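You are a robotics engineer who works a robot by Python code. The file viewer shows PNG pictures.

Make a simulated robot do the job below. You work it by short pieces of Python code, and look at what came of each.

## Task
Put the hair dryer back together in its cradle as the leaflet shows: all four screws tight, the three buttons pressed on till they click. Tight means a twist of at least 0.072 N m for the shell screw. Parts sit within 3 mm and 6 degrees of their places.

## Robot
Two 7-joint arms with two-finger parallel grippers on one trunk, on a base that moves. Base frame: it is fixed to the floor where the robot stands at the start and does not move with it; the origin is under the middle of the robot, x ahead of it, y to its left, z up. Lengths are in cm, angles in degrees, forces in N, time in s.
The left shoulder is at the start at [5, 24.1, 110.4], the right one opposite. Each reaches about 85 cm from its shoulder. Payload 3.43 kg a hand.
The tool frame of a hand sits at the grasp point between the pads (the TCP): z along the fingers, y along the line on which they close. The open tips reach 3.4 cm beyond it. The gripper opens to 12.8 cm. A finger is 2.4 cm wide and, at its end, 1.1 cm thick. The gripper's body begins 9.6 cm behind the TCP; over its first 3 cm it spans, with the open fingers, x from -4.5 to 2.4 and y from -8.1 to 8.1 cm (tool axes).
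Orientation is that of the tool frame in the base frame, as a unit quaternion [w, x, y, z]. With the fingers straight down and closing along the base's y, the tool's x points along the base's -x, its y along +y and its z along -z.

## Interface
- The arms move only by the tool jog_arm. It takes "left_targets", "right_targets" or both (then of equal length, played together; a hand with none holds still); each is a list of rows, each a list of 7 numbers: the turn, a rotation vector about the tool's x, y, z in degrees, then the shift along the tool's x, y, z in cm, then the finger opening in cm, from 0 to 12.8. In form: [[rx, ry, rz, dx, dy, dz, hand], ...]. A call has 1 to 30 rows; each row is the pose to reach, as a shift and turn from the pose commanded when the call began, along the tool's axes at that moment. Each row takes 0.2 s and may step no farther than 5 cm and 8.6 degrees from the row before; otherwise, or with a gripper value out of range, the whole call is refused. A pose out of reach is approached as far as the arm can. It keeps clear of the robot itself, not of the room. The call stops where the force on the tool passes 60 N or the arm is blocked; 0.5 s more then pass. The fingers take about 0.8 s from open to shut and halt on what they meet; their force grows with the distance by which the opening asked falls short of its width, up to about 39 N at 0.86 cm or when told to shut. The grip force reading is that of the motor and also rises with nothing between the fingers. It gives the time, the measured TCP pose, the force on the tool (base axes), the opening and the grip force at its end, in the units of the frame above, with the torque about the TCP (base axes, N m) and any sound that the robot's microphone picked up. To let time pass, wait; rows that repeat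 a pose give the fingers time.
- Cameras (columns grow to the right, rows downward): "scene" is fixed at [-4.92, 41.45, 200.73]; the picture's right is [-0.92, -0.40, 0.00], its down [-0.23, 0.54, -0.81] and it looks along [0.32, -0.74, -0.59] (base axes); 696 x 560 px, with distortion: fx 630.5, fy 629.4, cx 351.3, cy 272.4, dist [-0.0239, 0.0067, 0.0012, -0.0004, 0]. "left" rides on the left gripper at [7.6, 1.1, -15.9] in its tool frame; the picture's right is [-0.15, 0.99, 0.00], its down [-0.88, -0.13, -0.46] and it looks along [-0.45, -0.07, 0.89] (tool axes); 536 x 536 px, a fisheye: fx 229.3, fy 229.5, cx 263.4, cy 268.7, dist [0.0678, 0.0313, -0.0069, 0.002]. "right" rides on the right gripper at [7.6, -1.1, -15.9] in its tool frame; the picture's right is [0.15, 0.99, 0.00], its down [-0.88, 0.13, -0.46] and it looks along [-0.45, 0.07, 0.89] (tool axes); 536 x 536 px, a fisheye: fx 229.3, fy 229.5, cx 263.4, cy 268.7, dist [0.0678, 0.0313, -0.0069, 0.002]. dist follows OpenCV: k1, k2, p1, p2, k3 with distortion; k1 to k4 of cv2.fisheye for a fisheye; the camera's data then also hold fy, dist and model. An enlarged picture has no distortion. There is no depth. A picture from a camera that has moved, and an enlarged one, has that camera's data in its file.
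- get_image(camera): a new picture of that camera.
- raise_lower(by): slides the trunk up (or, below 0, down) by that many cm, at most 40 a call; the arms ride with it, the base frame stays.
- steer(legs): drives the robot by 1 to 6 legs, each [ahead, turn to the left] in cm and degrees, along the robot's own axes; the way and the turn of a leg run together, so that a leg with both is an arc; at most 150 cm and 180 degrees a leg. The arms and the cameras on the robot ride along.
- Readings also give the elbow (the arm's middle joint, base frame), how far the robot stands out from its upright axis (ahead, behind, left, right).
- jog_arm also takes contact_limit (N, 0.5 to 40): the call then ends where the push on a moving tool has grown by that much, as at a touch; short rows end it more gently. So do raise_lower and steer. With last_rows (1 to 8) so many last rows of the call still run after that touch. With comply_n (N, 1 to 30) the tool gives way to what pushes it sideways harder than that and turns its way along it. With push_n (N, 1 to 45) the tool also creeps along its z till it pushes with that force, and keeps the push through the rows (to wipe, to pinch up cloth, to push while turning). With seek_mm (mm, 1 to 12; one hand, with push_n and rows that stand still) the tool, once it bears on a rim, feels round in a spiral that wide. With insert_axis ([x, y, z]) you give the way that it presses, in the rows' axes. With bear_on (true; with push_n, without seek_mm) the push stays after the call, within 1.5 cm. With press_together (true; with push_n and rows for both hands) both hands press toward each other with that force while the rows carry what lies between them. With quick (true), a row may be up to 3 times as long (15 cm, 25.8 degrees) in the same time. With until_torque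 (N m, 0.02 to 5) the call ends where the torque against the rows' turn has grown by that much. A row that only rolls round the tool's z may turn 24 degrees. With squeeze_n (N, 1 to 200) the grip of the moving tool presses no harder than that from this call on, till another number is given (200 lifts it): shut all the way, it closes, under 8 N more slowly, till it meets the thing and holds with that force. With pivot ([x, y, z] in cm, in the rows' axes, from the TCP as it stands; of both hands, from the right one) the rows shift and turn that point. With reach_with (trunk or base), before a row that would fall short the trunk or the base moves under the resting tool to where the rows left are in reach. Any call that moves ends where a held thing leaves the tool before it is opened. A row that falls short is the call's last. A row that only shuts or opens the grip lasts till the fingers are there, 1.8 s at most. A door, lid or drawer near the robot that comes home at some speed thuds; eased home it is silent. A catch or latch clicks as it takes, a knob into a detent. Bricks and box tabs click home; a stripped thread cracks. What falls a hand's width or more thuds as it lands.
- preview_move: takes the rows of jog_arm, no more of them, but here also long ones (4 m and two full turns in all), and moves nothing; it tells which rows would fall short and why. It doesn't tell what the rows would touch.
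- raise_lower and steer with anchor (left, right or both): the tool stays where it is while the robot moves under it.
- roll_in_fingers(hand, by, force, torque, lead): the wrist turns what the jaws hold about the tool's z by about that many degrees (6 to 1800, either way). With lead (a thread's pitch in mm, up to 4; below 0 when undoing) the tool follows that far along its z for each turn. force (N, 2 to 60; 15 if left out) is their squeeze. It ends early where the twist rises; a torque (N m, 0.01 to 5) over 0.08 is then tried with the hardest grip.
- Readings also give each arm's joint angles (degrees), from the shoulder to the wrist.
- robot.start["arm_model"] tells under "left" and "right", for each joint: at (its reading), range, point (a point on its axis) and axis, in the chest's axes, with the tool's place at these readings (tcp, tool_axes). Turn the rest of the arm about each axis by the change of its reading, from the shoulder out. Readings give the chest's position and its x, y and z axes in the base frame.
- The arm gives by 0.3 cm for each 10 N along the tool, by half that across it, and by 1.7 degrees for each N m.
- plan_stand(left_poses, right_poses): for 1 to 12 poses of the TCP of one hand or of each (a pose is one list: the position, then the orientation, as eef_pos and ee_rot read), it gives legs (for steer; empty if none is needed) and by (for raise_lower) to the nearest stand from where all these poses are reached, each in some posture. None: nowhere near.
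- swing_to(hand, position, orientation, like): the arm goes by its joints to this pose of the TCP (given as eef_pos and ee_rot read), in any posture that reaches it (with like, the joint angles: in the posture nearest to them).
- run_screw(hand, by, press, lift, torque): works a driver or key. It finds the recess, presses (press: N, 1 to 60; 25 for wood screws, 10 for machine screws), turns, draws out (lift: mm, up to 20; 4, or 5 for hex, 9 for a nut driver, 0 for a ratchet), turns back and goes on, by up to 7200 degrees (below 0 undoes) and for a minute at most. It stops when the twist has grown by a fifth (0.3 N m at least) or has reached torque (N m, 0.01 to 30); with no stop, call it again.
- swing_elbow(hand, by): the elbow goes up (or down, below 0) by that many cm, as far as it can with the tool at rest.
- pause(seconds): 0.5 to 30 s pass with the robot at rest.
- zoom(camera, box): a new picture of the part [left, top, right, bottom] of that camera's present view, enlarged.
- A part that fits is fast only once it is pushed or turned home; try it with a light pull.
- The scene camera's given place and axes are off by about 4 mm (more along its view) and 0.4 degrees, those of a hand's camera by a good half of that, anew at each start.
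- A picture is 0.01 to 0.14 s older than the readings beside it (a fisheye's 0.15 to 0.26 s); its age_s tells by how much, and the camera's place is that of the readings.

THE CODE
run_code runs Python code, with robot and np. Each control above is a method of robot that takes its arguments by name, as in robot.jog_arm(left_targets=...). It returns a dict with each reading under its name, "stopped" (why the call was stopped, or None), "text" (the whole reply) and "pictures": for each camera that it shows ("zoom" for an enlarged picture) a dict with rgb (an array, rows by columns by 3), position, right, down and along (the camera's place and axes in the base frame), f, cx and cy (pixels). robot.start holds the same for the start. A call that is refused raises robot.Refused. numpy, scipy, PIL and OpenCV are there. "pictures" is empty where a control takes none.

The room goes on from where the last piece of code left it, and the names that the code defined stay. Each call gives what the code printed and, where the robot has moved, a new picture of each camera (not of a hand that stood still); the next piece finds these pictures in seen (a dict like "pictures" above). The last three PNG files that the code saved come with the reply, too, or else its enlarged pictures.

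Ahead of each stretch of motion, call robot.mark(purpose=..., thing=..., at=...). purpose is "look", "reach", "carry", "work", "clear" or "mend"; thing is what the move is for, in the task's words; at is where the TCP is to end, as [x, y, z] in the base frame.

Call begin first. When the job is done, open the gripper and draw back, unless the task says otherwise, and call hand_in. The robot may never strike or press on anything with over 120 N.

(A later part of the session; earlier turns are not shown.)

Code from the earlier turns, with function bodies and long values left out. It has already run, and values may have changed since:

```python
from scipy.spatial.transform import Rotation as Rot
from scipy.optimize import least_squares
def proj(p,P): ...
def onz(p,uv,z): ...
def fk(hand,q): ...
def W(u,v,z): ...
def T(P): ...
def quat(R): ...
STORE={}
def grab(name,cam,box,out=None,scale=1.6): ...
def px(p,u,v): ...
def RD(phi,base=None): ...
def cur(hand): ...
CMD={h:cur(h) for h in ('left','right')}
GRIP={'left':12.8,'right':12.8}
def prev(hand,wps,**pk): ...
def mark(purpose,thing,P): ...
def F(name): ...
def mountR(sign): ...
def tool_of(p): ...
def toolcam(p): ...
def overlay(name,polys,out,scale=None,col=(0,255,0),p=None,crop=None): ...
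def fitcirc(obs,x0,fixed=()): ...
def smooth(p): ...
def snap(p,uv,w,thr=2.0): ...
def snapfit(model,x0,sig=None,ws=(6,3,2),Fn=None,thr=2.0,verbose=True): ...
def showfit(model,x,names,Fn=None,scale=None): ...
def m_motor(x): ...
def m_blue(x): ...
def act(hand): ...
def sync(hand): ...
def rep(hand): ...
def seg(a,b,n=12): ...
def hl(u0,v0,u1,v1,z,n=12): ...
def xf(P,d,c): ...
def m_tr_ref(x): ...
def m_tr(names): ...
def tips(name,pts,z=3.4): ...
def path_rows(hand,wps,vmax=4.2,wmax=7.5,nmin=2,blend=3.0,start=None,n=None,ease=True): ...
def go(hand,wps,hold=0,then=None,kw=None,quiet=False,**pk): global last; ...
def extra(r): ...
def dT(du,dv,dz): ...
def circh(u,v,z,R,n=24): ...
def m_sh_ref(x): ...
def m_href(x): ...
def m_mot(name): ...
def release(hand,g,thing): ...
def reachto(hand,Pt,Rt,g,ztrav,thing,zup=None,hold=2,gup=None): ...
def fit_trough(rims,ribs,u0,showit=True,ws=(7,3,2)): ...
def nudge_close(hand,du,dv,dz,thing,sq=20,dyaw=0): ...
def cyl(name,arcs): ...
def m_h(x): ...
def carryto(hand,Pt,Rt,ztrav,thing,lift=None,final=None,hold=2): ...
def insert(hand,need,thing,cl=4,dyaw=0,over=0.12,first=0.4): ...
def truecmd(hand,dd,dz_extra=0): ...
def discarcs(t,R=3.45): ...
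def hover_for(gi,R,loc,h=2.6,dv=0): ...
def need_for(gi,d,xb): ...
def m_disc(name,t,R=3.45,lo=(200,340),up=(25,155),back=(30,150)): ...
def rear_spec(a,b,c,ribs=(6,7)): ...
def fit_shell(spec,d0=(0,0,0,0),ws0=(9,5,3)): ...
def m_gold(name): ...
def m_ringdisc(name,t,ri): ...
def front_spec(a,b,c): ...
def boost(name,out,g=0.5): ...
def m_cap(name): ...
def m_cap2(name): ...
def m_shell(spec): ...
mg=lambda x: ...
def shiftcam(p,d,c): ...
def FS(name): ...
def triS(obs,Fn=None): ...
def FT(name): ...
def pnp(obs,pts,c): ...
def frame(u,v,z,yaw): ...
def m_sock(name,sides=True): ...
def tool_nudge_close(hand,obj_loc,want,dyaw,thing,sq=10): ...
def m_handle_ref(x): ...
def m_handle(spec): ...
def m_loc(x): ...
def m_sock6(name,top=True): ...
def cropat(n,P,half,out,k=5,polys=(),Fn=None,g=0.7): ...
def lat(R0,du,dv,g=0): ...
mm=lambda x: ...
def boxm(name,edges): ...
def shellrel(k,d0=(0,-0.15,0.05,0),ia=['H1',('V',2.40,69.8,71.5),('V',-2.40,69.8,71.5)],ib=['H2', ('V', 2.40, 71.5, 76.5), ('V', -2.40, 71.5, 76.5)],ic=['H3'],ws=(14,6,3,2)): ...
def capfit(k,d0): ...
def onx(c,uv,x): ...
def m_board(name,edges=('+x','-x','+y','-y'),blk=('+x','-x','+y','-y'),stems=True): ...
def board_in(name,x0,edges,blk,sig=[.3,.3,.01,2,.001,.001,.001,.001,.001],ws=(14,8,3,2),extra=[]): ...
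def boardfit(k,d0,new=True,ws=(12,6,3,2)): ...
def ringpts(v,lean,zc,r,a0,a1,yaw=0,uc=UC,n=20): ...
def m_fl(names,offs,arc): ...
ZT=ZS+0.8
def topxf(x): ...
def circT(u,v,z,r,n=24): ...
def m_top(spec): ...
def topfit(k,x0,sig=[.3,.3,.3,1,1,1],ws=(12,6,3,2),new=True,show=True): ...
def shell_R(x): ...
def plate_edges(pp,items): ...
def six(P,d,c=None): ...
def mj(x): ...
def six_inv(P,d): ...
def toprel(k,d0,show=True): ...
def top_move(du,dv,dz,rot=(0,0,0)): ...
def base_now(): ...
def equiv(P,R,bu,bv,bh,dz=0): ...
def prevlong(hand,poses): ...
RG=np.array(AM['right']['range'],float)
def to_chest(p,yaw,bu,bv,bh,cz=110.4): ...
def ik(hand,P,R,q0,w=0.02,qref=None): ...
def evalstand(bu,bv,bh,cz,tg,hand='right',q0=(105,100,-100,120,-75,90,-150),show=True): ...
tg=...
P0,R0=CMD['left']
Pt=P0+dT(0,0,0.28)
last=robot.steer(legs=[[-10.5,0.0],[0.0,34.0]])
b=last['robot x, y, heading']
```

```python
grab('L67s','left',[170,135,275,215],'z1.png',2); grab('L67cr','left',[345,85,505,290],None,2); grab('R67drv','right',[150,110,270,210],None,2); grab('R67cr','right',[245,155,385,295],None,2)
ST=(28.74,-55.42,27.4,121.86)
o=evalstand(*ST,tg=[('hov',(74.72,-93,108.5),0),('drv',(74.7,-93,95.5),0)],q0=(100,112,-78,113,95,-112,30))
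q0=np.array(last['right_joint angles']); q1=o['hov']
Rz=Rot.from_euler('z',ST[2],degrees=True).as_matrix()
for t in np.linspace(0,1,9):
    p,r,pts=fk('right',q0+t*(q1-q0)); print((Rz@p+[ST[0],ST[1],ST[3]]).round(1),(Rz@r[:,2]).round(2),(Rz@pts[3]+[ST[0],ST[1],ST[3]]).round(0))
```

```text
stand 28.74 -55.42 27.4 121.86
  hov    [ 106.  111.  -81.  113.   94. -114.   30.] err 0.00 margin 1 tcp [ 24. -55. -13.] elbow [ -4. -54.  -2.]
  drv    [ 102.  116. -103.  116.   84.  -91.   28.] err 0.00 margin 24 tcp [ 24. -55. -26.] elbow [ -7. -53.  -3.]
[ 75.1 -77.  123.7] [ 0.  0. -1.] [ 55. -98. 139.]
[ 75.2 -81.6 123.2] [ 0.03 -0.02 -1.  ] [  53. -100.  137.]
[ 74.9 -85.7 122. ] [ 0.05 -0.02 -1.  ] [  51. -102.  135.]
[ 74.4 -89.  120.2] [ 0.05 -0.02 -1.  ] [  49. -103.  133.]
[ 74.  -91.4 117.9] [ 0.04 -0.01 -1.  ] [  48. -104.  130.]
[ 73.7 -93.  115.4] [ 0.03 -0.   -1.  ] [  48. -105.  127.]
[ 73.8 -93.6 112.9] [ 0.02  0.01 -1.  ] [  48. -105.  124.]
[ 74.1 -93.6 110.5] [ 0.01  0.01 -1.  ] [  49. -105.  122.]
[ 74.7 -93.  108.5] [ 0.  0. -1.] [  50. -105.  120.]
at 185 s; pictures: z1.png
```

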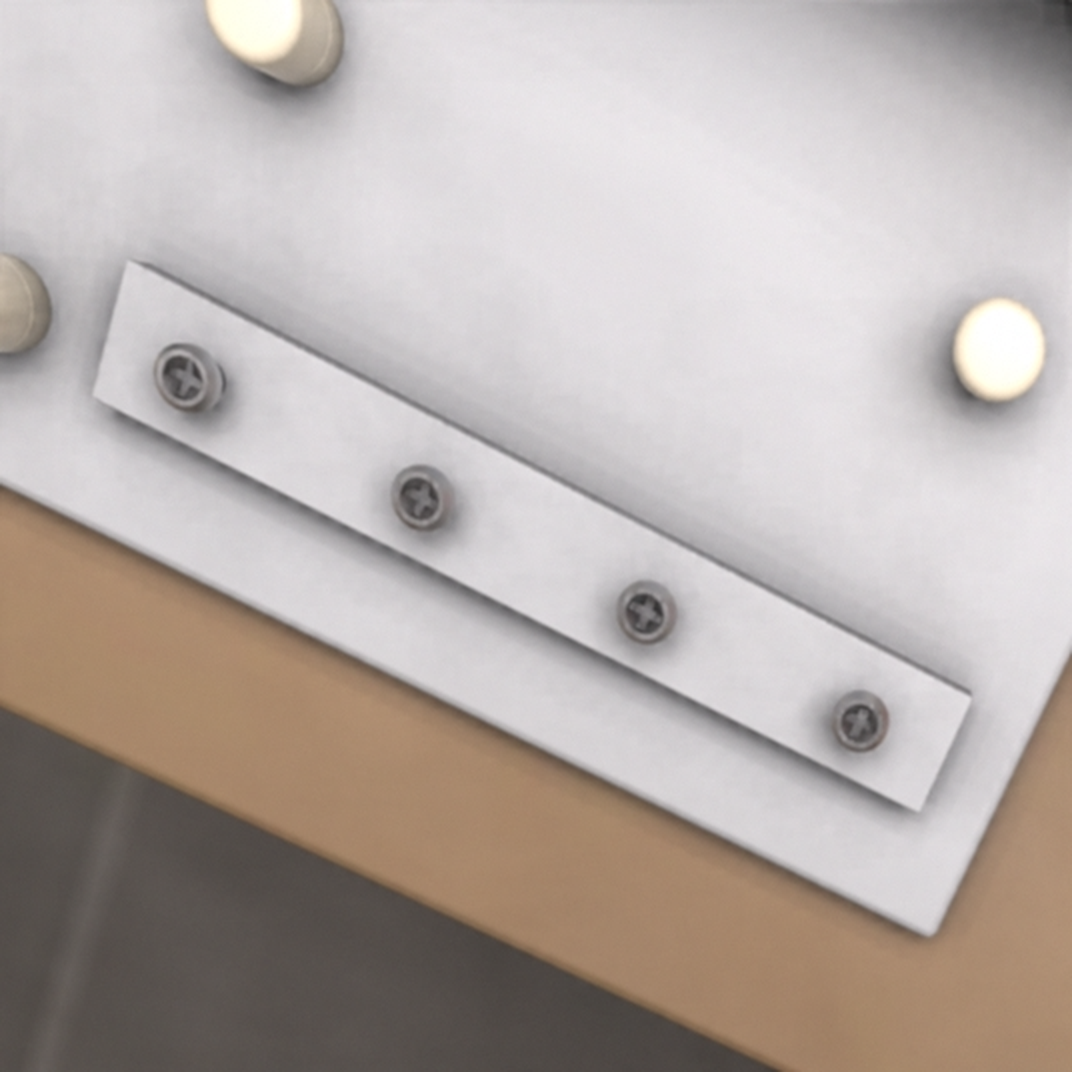

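```python
Pt=W(74.72,-93.0,108.5); Rt=RD(0); mark('reach','electric driver',Pt)
last=robot.swing_to(hand='right',position=[float(x) for x in Pt],orientation=[float(x) for x in quat(Rt)],like=[float(x) for x in o['hov']])
CMD['right']=(Pt,Rt); rep('right'); extra(last)
grab('R68a','right',[215,160,325,290],'z1.png',2)
```

```text
right t 188.4 stop: None | T [ 74.78  -93.065 108.679] yaw 0.05 tilt [-0.09  0.01] | F [-0.6 -0.7  1. ] M [0.   0.02 0.01] gap 12.79 gf 0.0 | q [101.7, 110.3, -78.4, 112.3, 95.1, -112.5, 29.8] | err [ 0.06 -0.07  0.18] read [ 0.02 -0.01 -0.19] chest z 121.88
at 188 s; pictures: scene, right, z1.png
```

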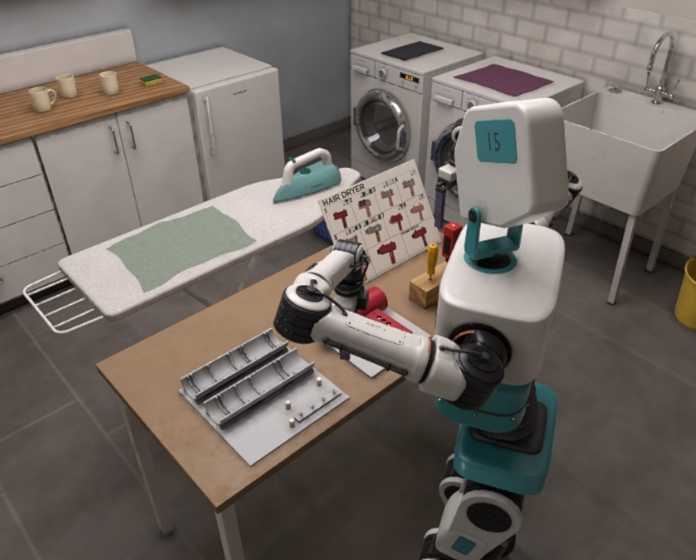

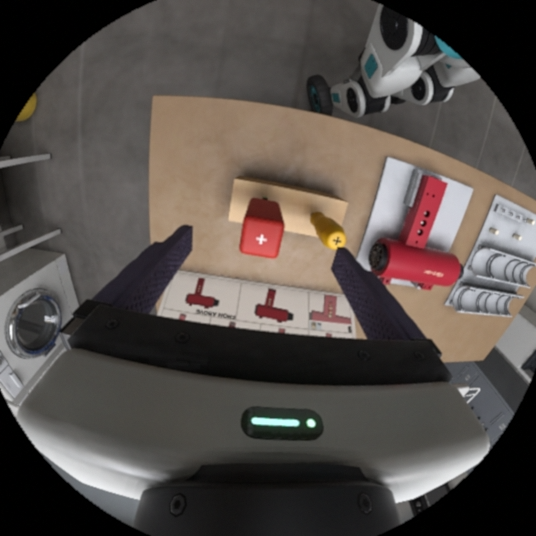

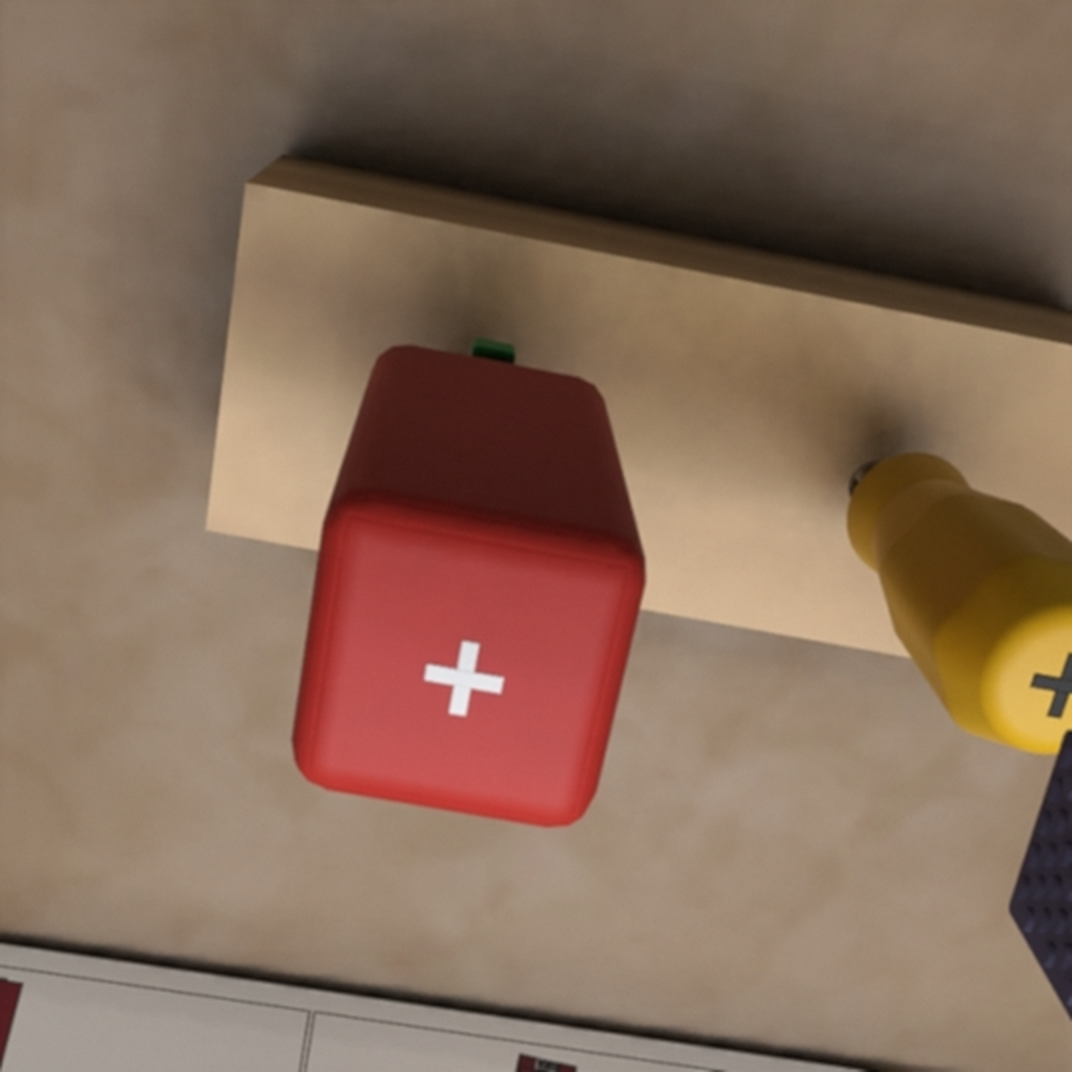

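```python
print('top',triS([('S0drv',551,129),('R1drv',359,881),('R65drv',529,839),('R68a',463,679),('R66drv',440,720)],Fn=F))
print('R68 top on z',T(onz(F('R68a'),px(STORE['R68a'],463,679),103.05)))
for p_ in [(294,745),(326,520),(645,580),(600,790),(330,790),(550,827)]: print(T(onz(F('R68a'),px(STORE['R68a'],*p_),102.75)).round(2))
print('green top front edge',triS([('S0drv',565,424),('R1drv',349,408),('R65drv',419,388),('R68a',495,346)],Fn=F))
print('body bottom corner',triS([('S0drv',531,421),('R1drv',456,466),('R65drv',530,425),('R68a',597,383)],Fn=F))
print('pad corners',triS([('S0drv',531,237),('L59drv',1035,857)],Fn=F),triS([('S0drv',516,388),('L59drv',759,797)],Fn=F))
grab('R68f','right',[150,205,230,285],'z1.png',2); grab('R68g','right',[310,225,390,305],'z2.png',2); grab('R68cr','right',[355,145,485,300],'z3.png',2)
```

```text
top (array([ 74.822, -93.016, 103.009]), array([0.1 , 0.11, 0.1 , 0.1 , 0.08]))
R68 top on z [ 74.909 -92.998 103.05 ]
[ 76.25 -95.03 102.75]
[ 73.23 -94.95 102.75]
[ 73.39 -90.93 102.75]
[ 76.28 -90.97 102.75]
[ 76.81 -94.5  102.75]
[ 76.91 -91.53 102.75]
green top front edge (array([ 72.672, -92.895,  91.501]), array([0.04, 0.15, 0.09, 0.1 ]))
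body bottom corner (array([ 72.894, -90.989,  92.553]), array([0.16, 0.04, 0.11, 0.04]))
pad corners (array([ 73.683, -91.178,  99.936]), array([0.11, 0.11])) (array([ 73.649, -91.222,  93.528]), array([0.14, 0.14]))
at 188 s; pictures: z1.png, z2.png, z3.png
```

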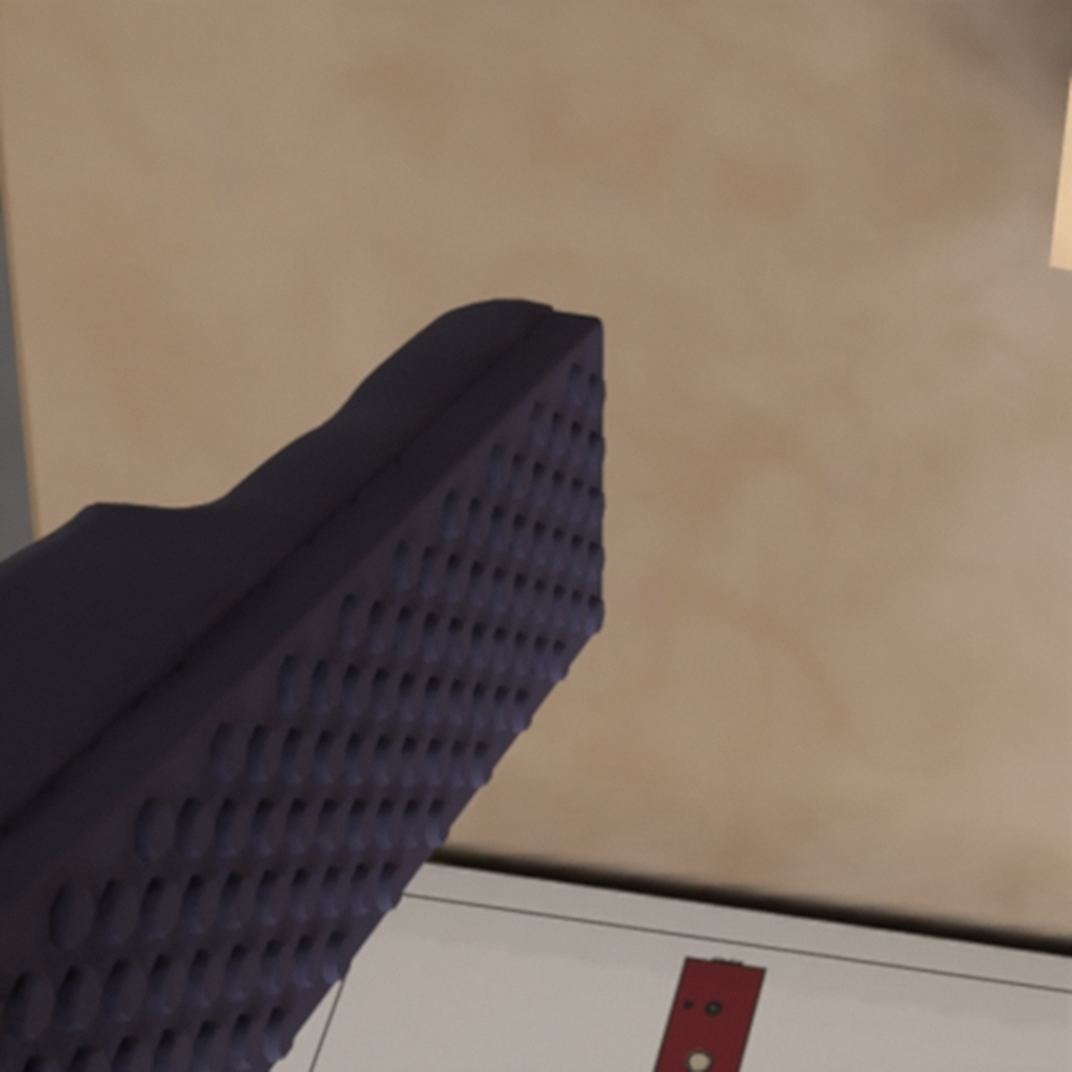

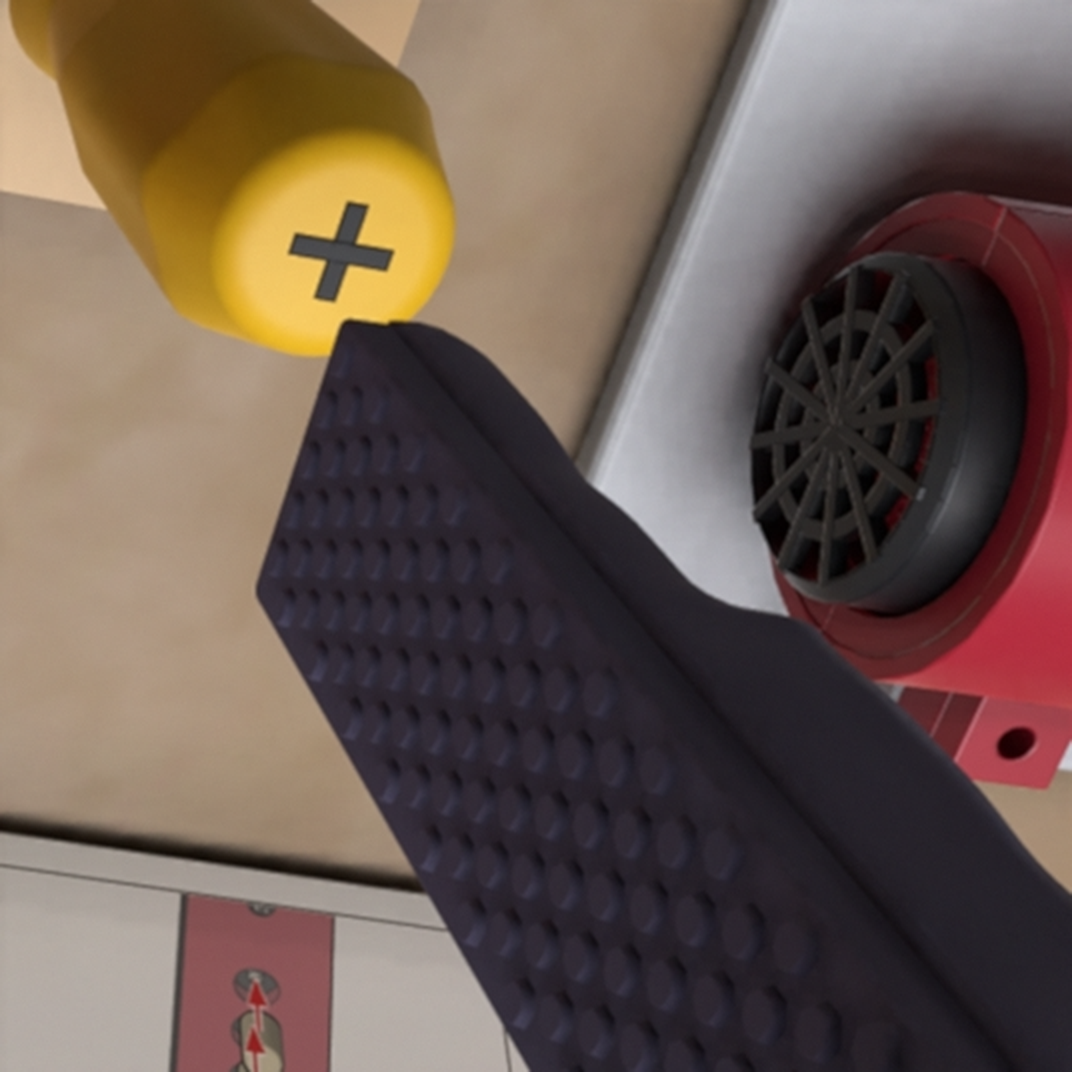

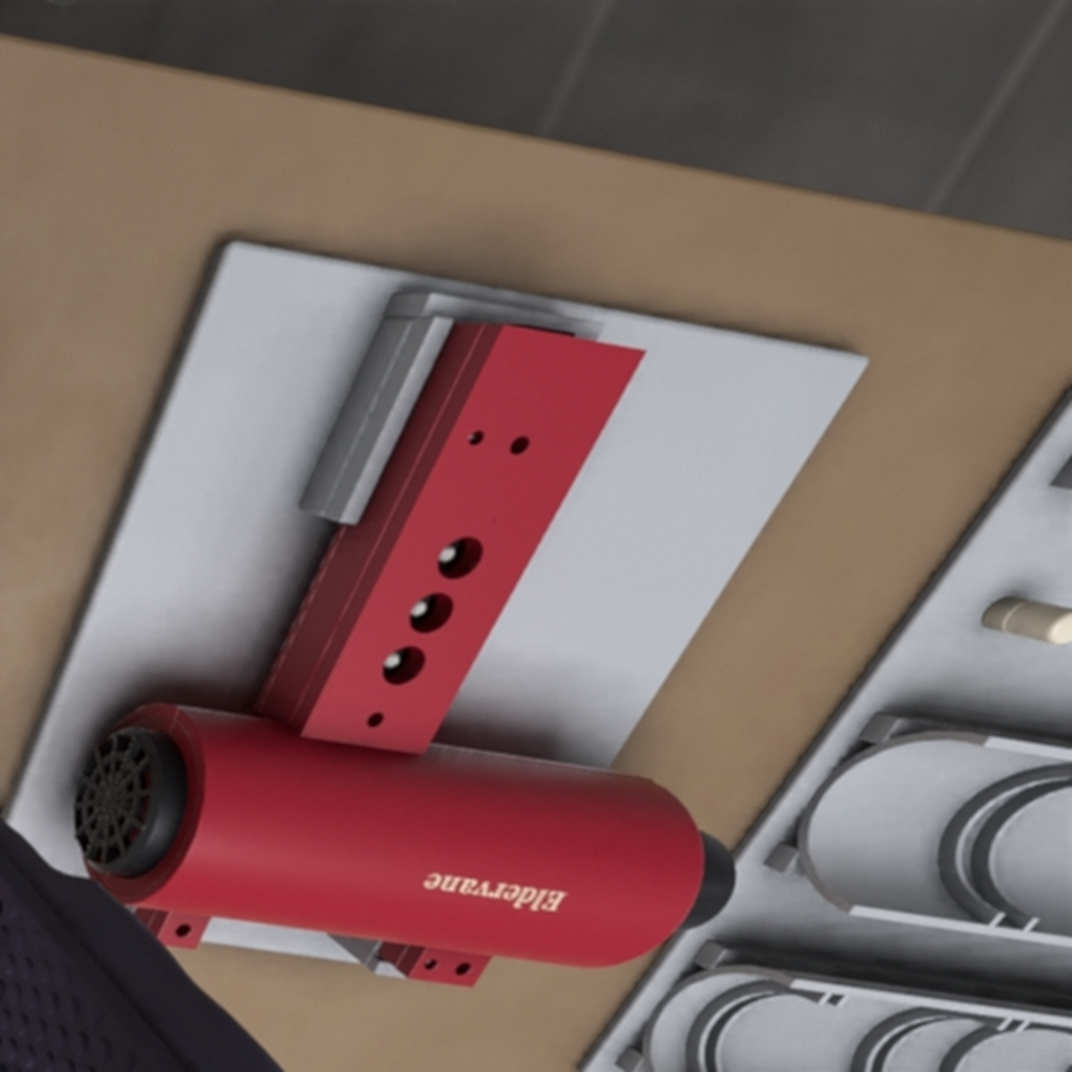

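```python
a=tips('R68f',[(602,320),(600,630)],3.35); b=tips('R68g',[(343,321),(257,592)],3.35); print(a,b,(a.mean(0)+b.mean(0))/2)
P,R=tool_of(STORE['R68a']); top=onz(F('R68a'),px(STORE['R68a'],463,679),103.0); print('driver top in tool',R.T@(top-P))
# right camera against the dryer and plate
specR={'R68cr':['H1','H2','H3','H4','B1','B2','B3']}
mt=m_top(specR); ZT_=ZT
xr=snapfit(mt,[76.162,-62.068,85.93,0,0,0],sig=[.3,.3,.3,.3,.01,.01],ws=(10,6,3,2)); showfit(mt,xr,['R68cr'])
```

```text
[[ 1.096 -6.119  3.35 ]
 [-1.298 -6.124  3.35 ]] [[ 1.091  6.888  3.35 ]
 [-1.232  6.905  3.35 ]] [-0.086  0.388  3.35 ]
driver top in tool [-0.155  0.069  5.678]
fit [ 76.302 -61.725  85.829  -0.55   -0.     -0.   ] | per edge (n,mean,sd): 24/0.7/0.2 22/0.5/0.7 14/0.3/0.2 13/0.4/0.7 24/0.4/0.5 24/0.5/0.3 24/0.5/0.1
at 188 s; pictures: z1.png
```

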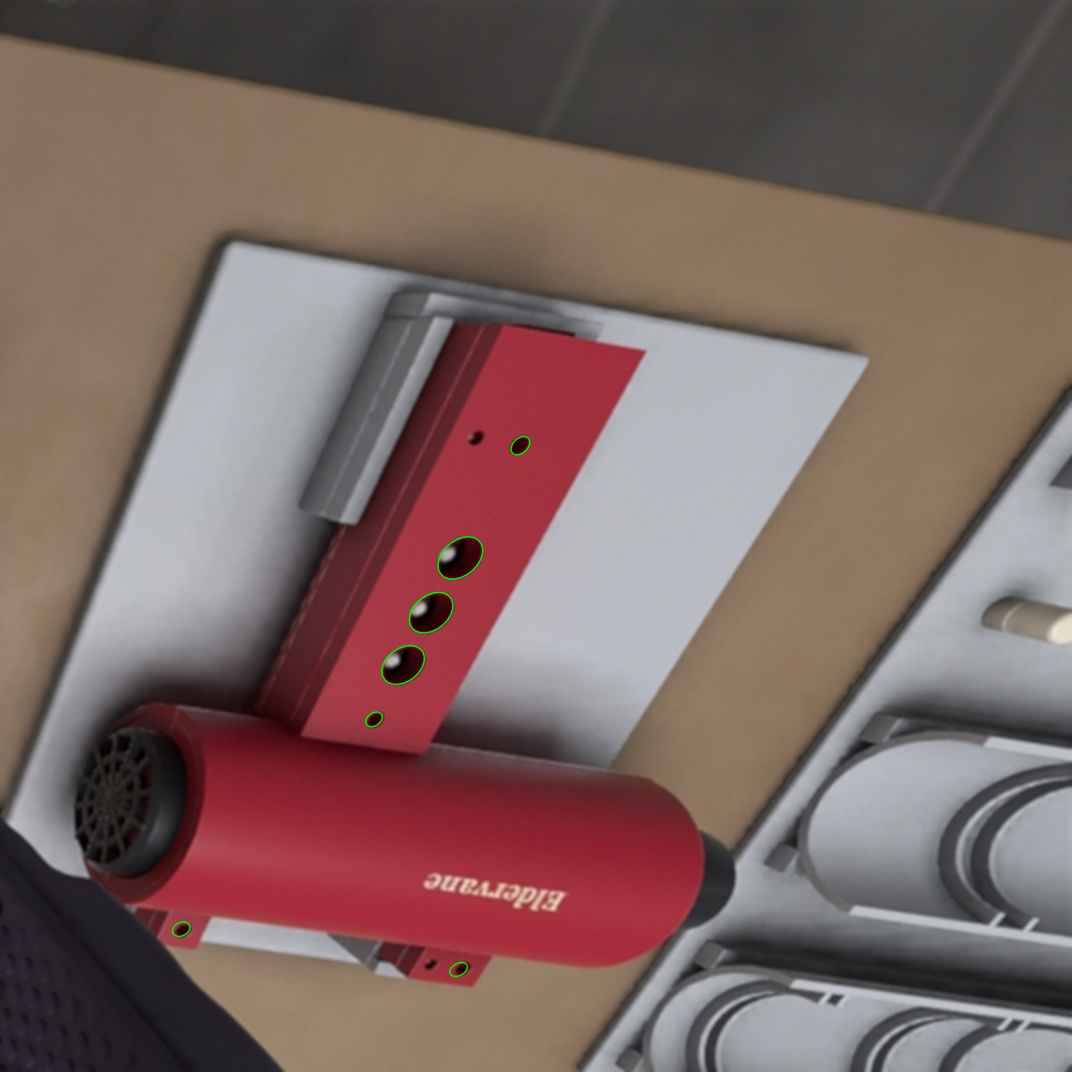

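```python
def go2(wl,wr,hold=2,n=None,kw=None,bl=2.5,br=2.5):
    global last
    n=n or max(len(path_rows('left',wl,blend=bl)[0]),len(path_rows('right',wr,blend=br)[0]))
    rl,al=path_rows('left',wl,blend=bl,n=n); rr,ar=path_rows('right',wr,blend=br,n=n)
    last=robot.jog_arm(left_targets=rl+[rl[-1]]*hold,right_targets=rr+[rr[-1]]*hold,**(kw or {}))
    for h,ab in (('left',al),('right',ar)):
        GRIP[h]=ab[-1][2]; CMD[h]=(ab[-1][0],ab[-1][1]) if not last['stopped'] else act(h); rep(h)
    extra(last)
sync('left'); P0,R0=CMD['right']; Pg=P0+dT(0,-0.33,-12.9); mark('reach','electric driver',Pg)
PL,RL=CMD['left']
go2([(W(57,-1,98.5),RL,3.0)],[(P0+dT(0,-0.33,-1.5),R0,5.8,0.6),(Pg+dT(0,0,1),R0,5.8,2.2),(Pg,R0,5.8,1.0)],br=1.0)
grab('R69a','right',[195,150,345,330],'z1.png',2)
```

```text
left t 191.5 stop: None | T [57.047 -0.973 98.397] yaw 214.63 tilt [ 0.   -0.61] | F [-0.5  0.2 -0.6] M [-0.03 -0.03 -0.01] gap 3.03 gf 0.1 | q [106.3, 55.6, -113.1, 88.2, -79.9, 80.8, 37.3] | err [ 0.05  0.03 -0.1 ] read [-0.06 -0.07  0.02] chest z 121.63
right t 191.5 stop: None | T [ 74.592 -93.315  95.778] yaw -0.03 tilt [-0.32  0.01] | F [ 0.5 -0.1  0.8] M [-0.01 -0.01 -0.01] gap 5.77 gf 0.2 | q [84.1, 114.6, -91.1, 115.1, 89.6, -83.3, 27.8] | err [-0.13  0.01  0.18] read [ 0.07  0.14 -0.13] chest z 121.63
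   > left_mean force: [0.29, -0.12, -0.05]
   > right_mean force: [0.01, -0.09, -0.16]
at 192 s; pictures: scene, right, left, z1.png
```

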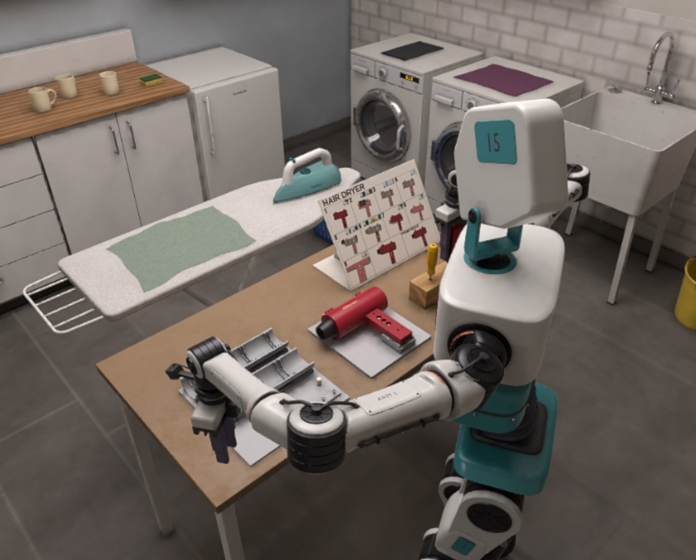

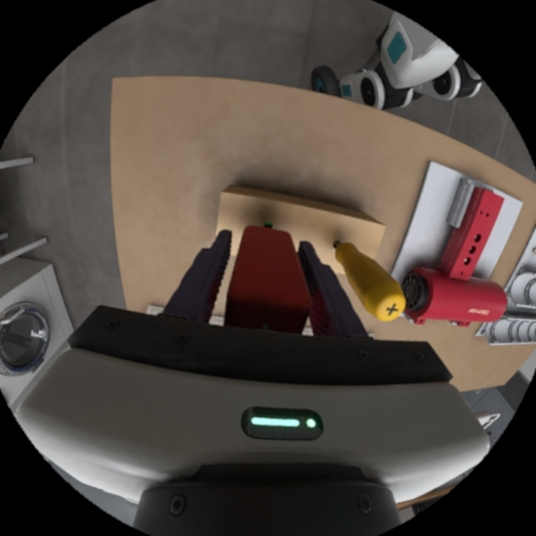

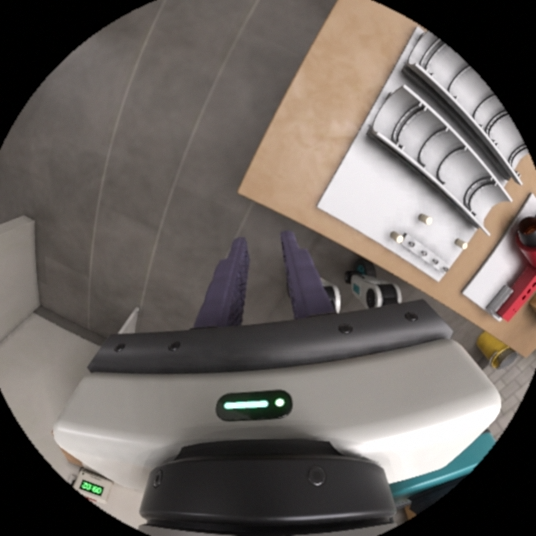

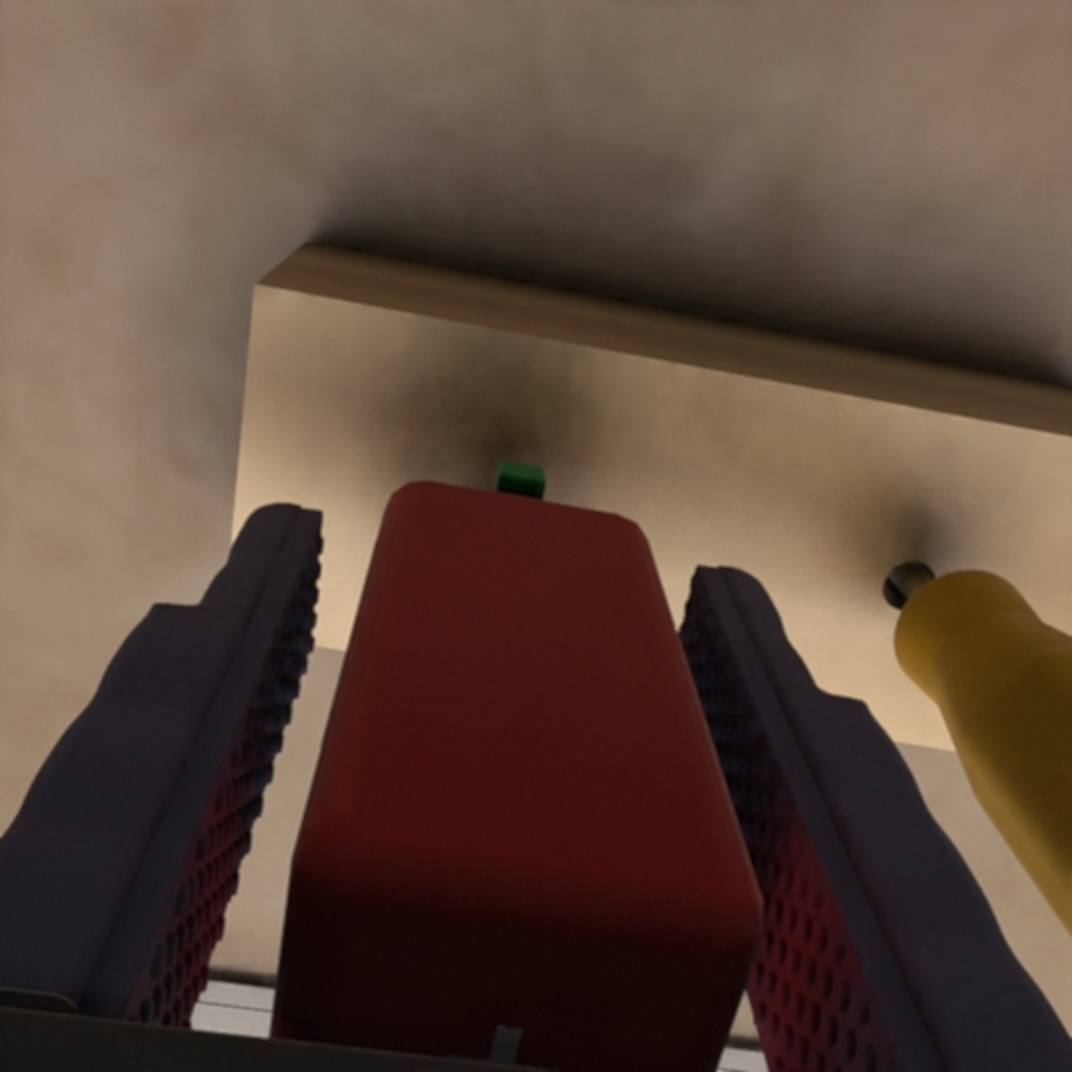

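```python
print('pads',tips('R69a',[(322,512),(697,567)],3.35)); print('body',tips('R69a',[(391,497),(643,533),(520,497)],3.1)); print('green',tips('R69a',[(500,462),(544,468)],4.9))
c=toolcam(STORE['R69a'])
for z in (8.3,11,12,13,14,15): print(z,((proj(c,[-0.25,0.4,z])[0]+0.5)*2-0.5).round(0))
grab('S69drv','scene',[405,190,475,310],'z1.png',1.4); grab('S69cr','scene',[305,280,435,380],'z2.png',1.6); grab('L69s','left',[385,205,475,295],'z3.png',2)
```

```text
pads [[ 1.091 -2.615  3.35 ]
 [ 1.076  3.373  3.35 ]]
body [[ 1.571 -1.568  3.1  ]
 [ 1.583  2.364  3.1  ]
 [ 1.866  0.385  3.1  ]]
green [[1.861 0.083 4.9  ]
 [1.87  0.821 4.9  ]]
8.3 [499. 521.]
11 [499. 481.]
12 [499. 468.]
13 [498. 456.]
14 [498. 445.]
15 [498. 434.]
at 192 s; pictures: z1.png, z2.png, z3.png
```

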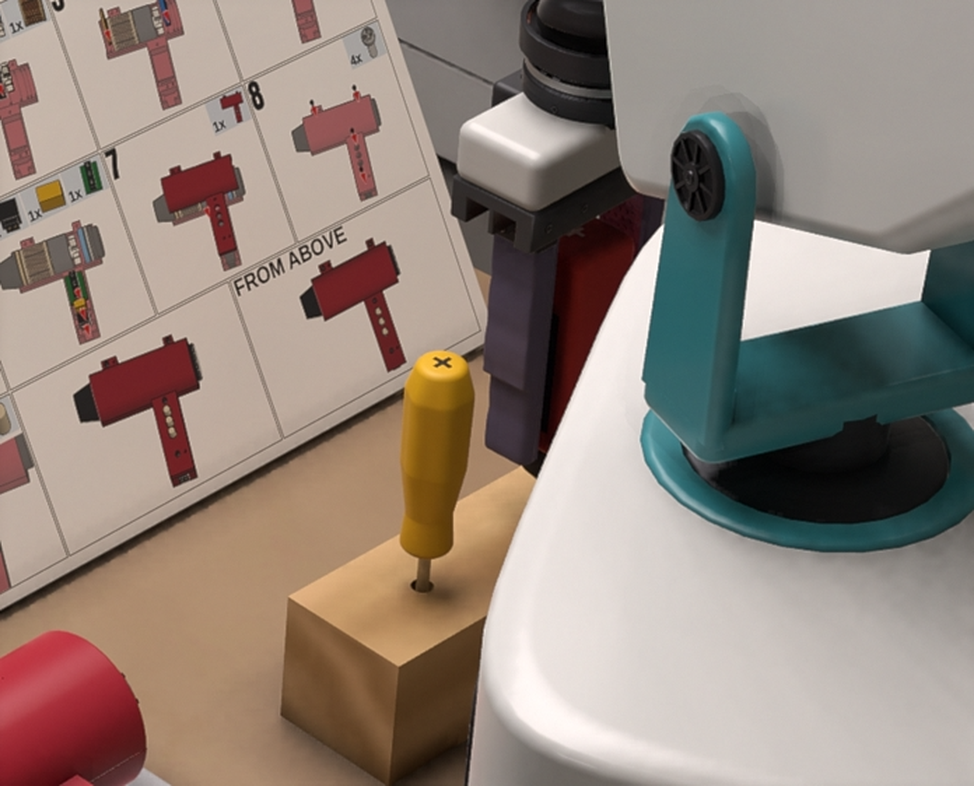

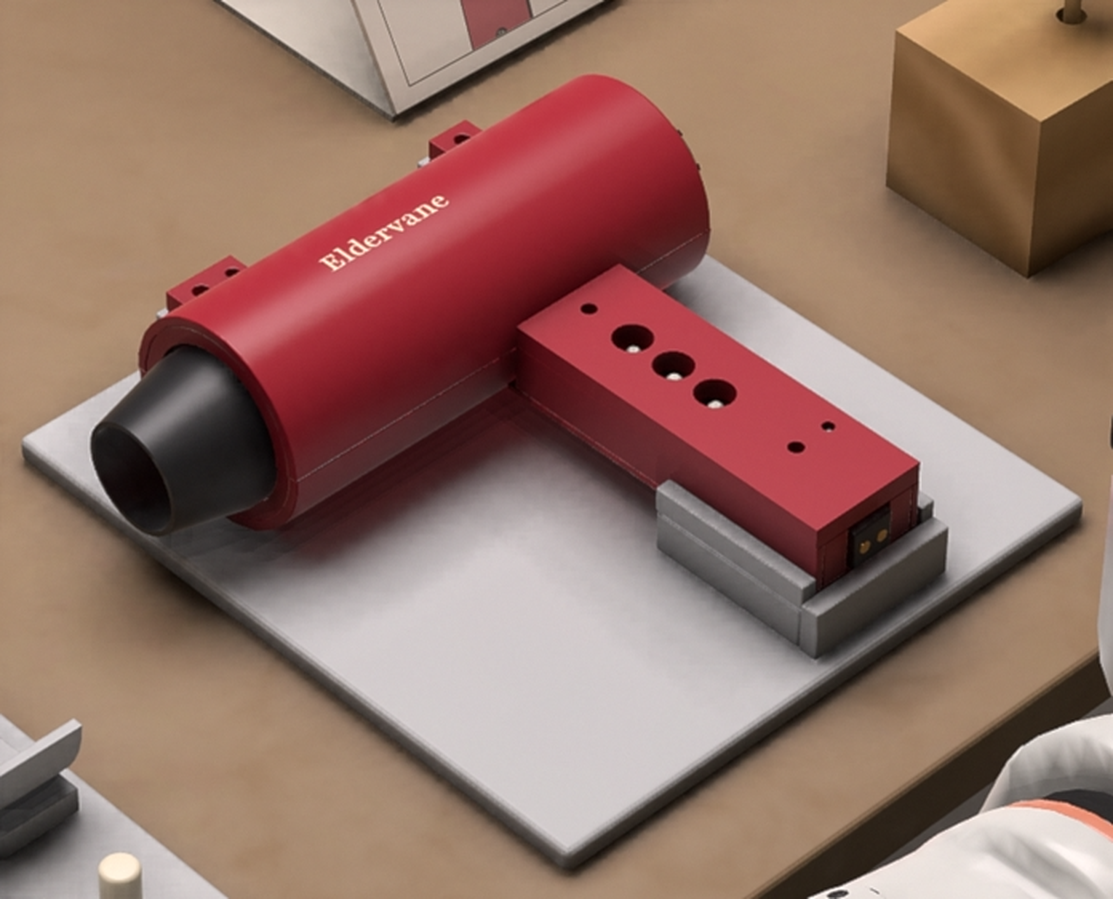

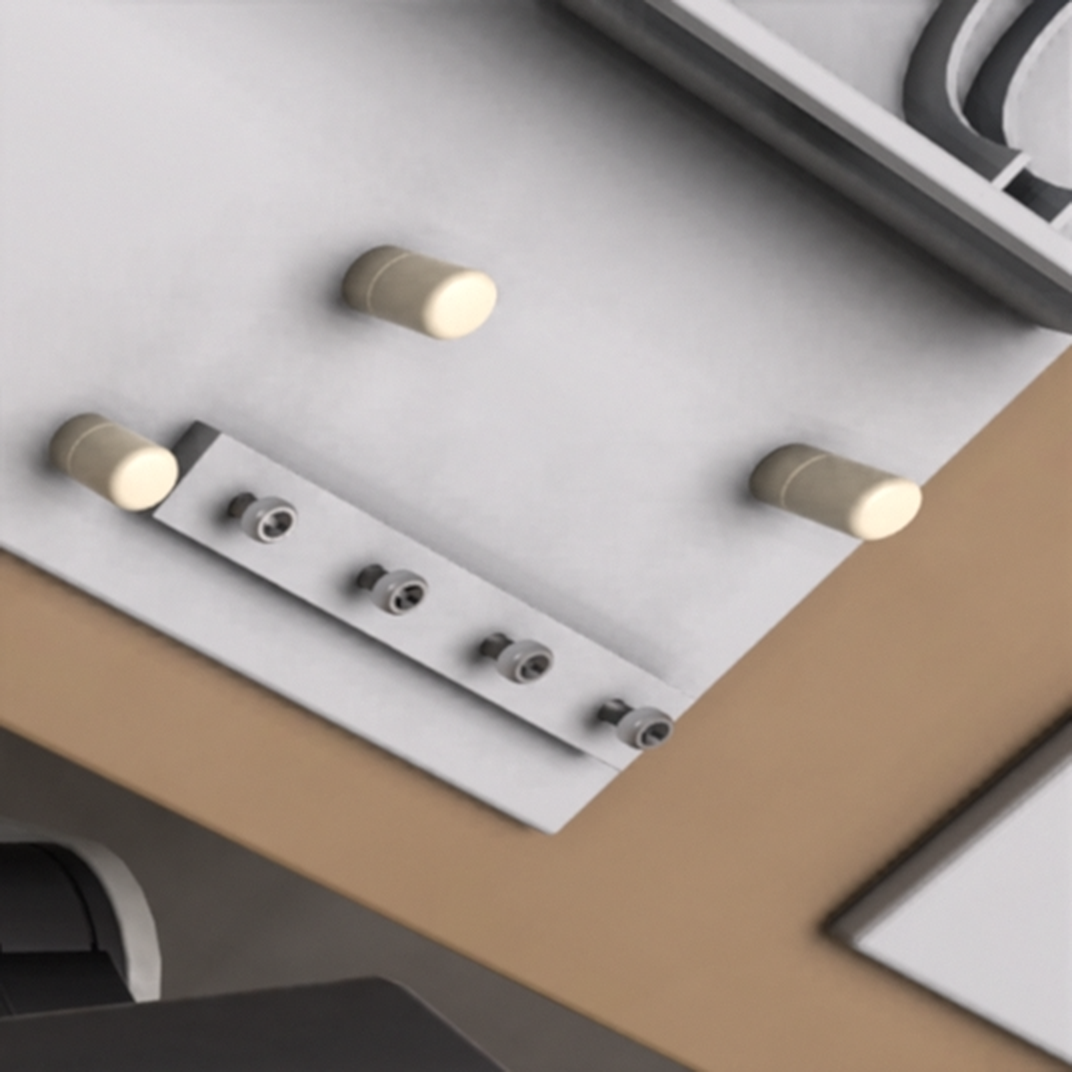

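```python
P0,R0=CMD['right']; mark('reach','electric driver',P0)
go('right',[(P0,R0,0)],n=1,ease=False,hold=2,kw=dict(squeeze_n=200))
DRV_CMD=(P0.copy(),R0.copy()); DRV_ACT=act('right'); DRV_READ=cur('right')
grab('R70a','right',[205,165,335,295],'z1.png',2); grab('R70b','right',[200,165,400,300],None,2); grab('R70t','right',[245,200,290,245],None,2)
```

```text
right t 192.9 stop: None | T [ 74.768 -93.41   95.784] yaw 0.05 tilt [-0.1  -0.13] | F [-0.4  0.9  0.5] M [ 0.13  0.11 -0.01] gap 4.22 gf 38.6 | q [84.1, 114.7, -91.1, 115.3, 89.5, -83.2, 27.9] | err [ 0.05 -0.08  0.18] read [-0.13  0.26 -0.13] chest z 121.63
   > left_mean force: [-0.01, 0.2, 0.0]
   > right_mean force: [-0.03, 0.52, 0.03]
at 193 s; pictures: scene, right, z1.png
```

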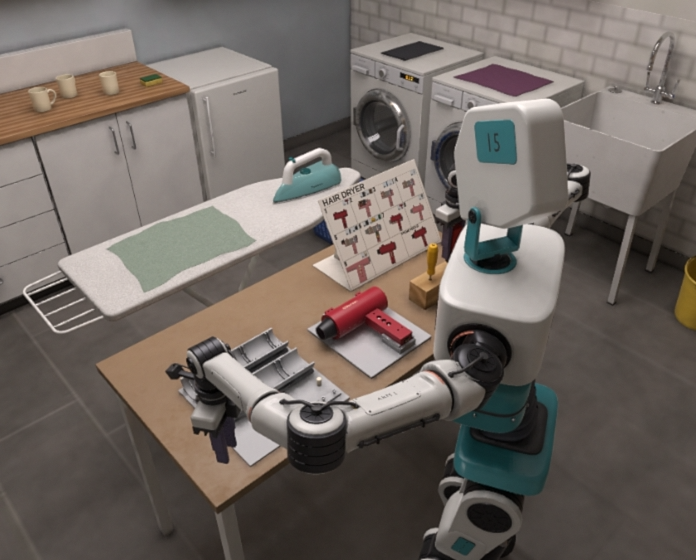

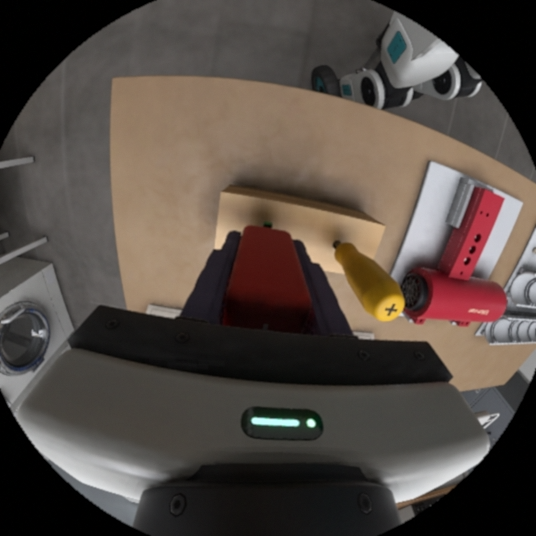

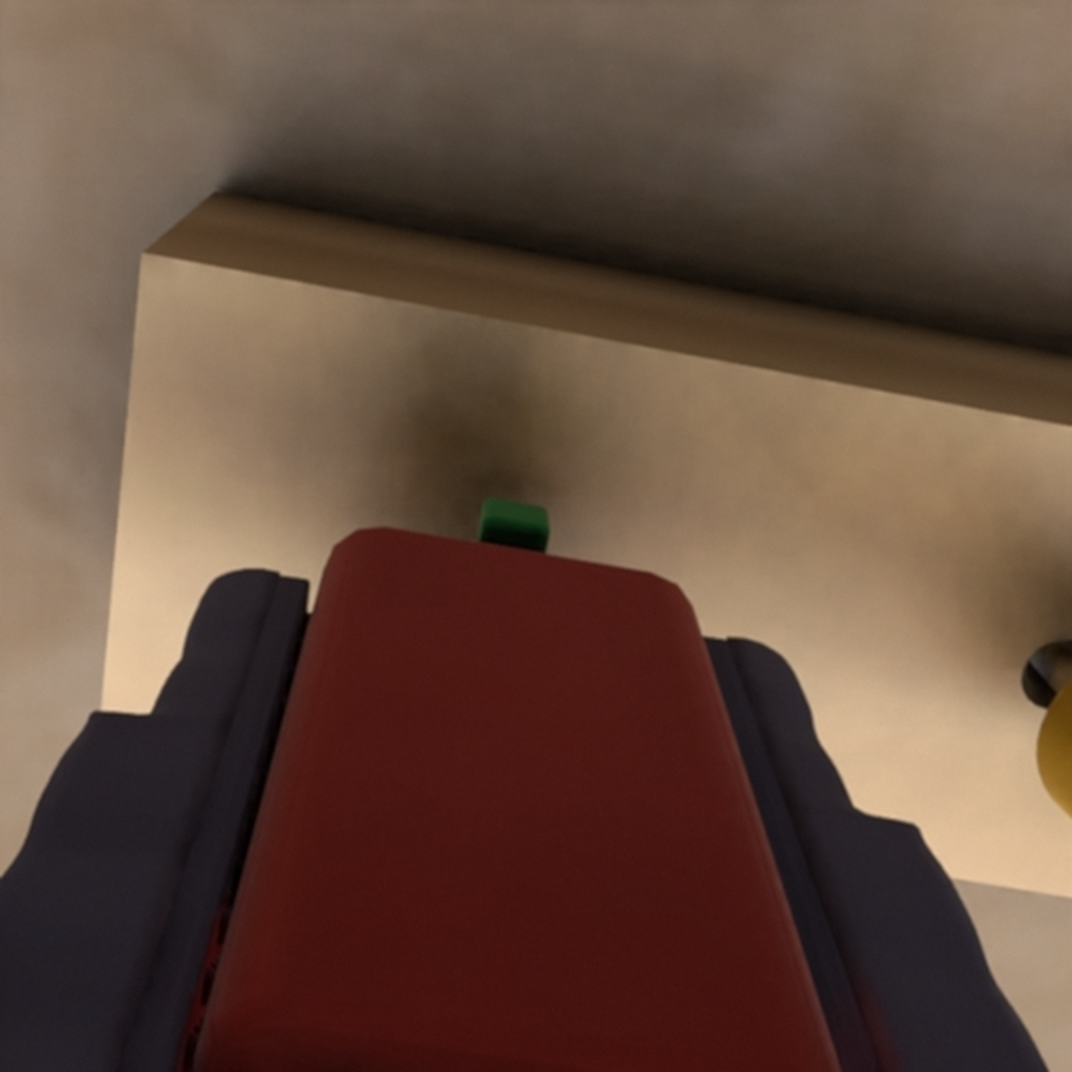

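```python
P0,R0=CMD['right']; Rt=RD(0)
TIP=np.array([-0.15,0.4,15.0])
Pt=W(63.83,-36.16,82.86+1.2)-Rt@TIP; print(T(Pt)); mark('reach','shell screw',Pt)
z=104.3
wps=[(P0+dT(0,0,2),R0,0,1.5),(P0+dT(0,0,z-95.6+0.3),R0,0,2.8),(W(67.3,-90.5,z),Rt,0),(W(67.5,-72,z),Rt,0),(W(65,-50,z),Rt,0),(Pt+dT(0,0,2.5),Rt,0),(Pt,Rt,0,1.5)]
r=prev('right',wps,blend=1.5)
rows,ab=path_rows('right',wps,blend=1.5); print([T(a[0]).round(1).tolist() for a in ab])
```

```text
[ 63.68 -36.56  99.06]
23 every row is in reach
[[74.7, -93.3, 96.0], [74.7, -93.3, 97.1], [74.7, -93.3, 99.3], [74.7, -93.3, 102.0], [74.2, -93.1, 104.4], [70.8, -91.8, 104.4], [67.5, -90.0, 104.3], [67.3, -86.1, 104.3], [67.4, -82.0, 104.3], [67.4, -77.9, 104.3], [67.5, -73.8, 104.3], [67.2, -69.8, 104.3], [66.8, -65.7, 104.3], [66.3, -61.7, 104.3], [65.9, -57.7, 104.3], [65.4, -53.6, 104.3], [65.0, -49.6, 104.2], [64.6, -45.6, 103.4], [64.2, -41.6, 102.6], [63.8, -37.7, 101.8], [63.7, -36.6, 100.5], [63.7, -36.6, 99.4], [63.7, -36.6, 99.1]]
at 193 s; pictures: scene
```

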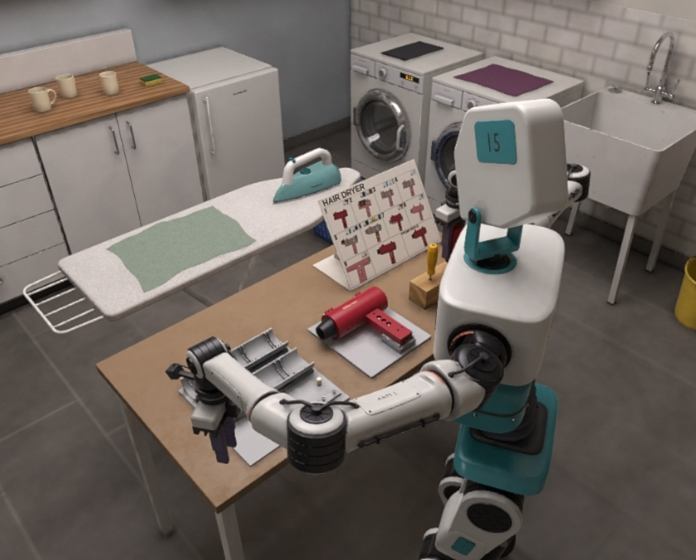

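```python
wps=[(P0+dT(0,0,2),R0,0,1.5),(P0+dT(0,0,7.6),R0,0,2.8),(P0+dT(0,0,9.0),R0,0,1.2),(W(67.3,-90.5,z+0.3),Rt,0,3.5),(W(67.5,-72,z),Rt,0),(W(65,-50,z),Rt,0),(Pt+dT(0,0,2.5),Rt,0),(Pt,Rt,0,1.5)]
go('right',wps,hold=2,blend=1.0)
grab('R71t','right',[235,190,300,255],'z1.png',2); grab('L71s','left',[385,205,475,295],'z2.png',2); grab('R71a','right',[215,165,375,295],'z3.png',2)
```

```text
right t 198.2 stop: None | T [ 63.774 -36.62   98.984] yaw -0.05 tilt [-0.06  0.07] | F [-0.2  0.5 -3.7] M [0.01 0.04 0.03] gap 4.19 gf 37.9 | q [85.4, 12.9, -84.0, 99.0, 86.2, -95.5, 113.0] | err [ 0.09 -0.06 -0.08] read [-0.14 -0.08  0.19] chest z 122.09
   > left_mean force: [-0.28, -0.02, 0.4]
   > right_mean force: [0.13, 0.04, -3.38]
at 198 s; pictures: scene, right, z1.png, z2.png, z3.png
```

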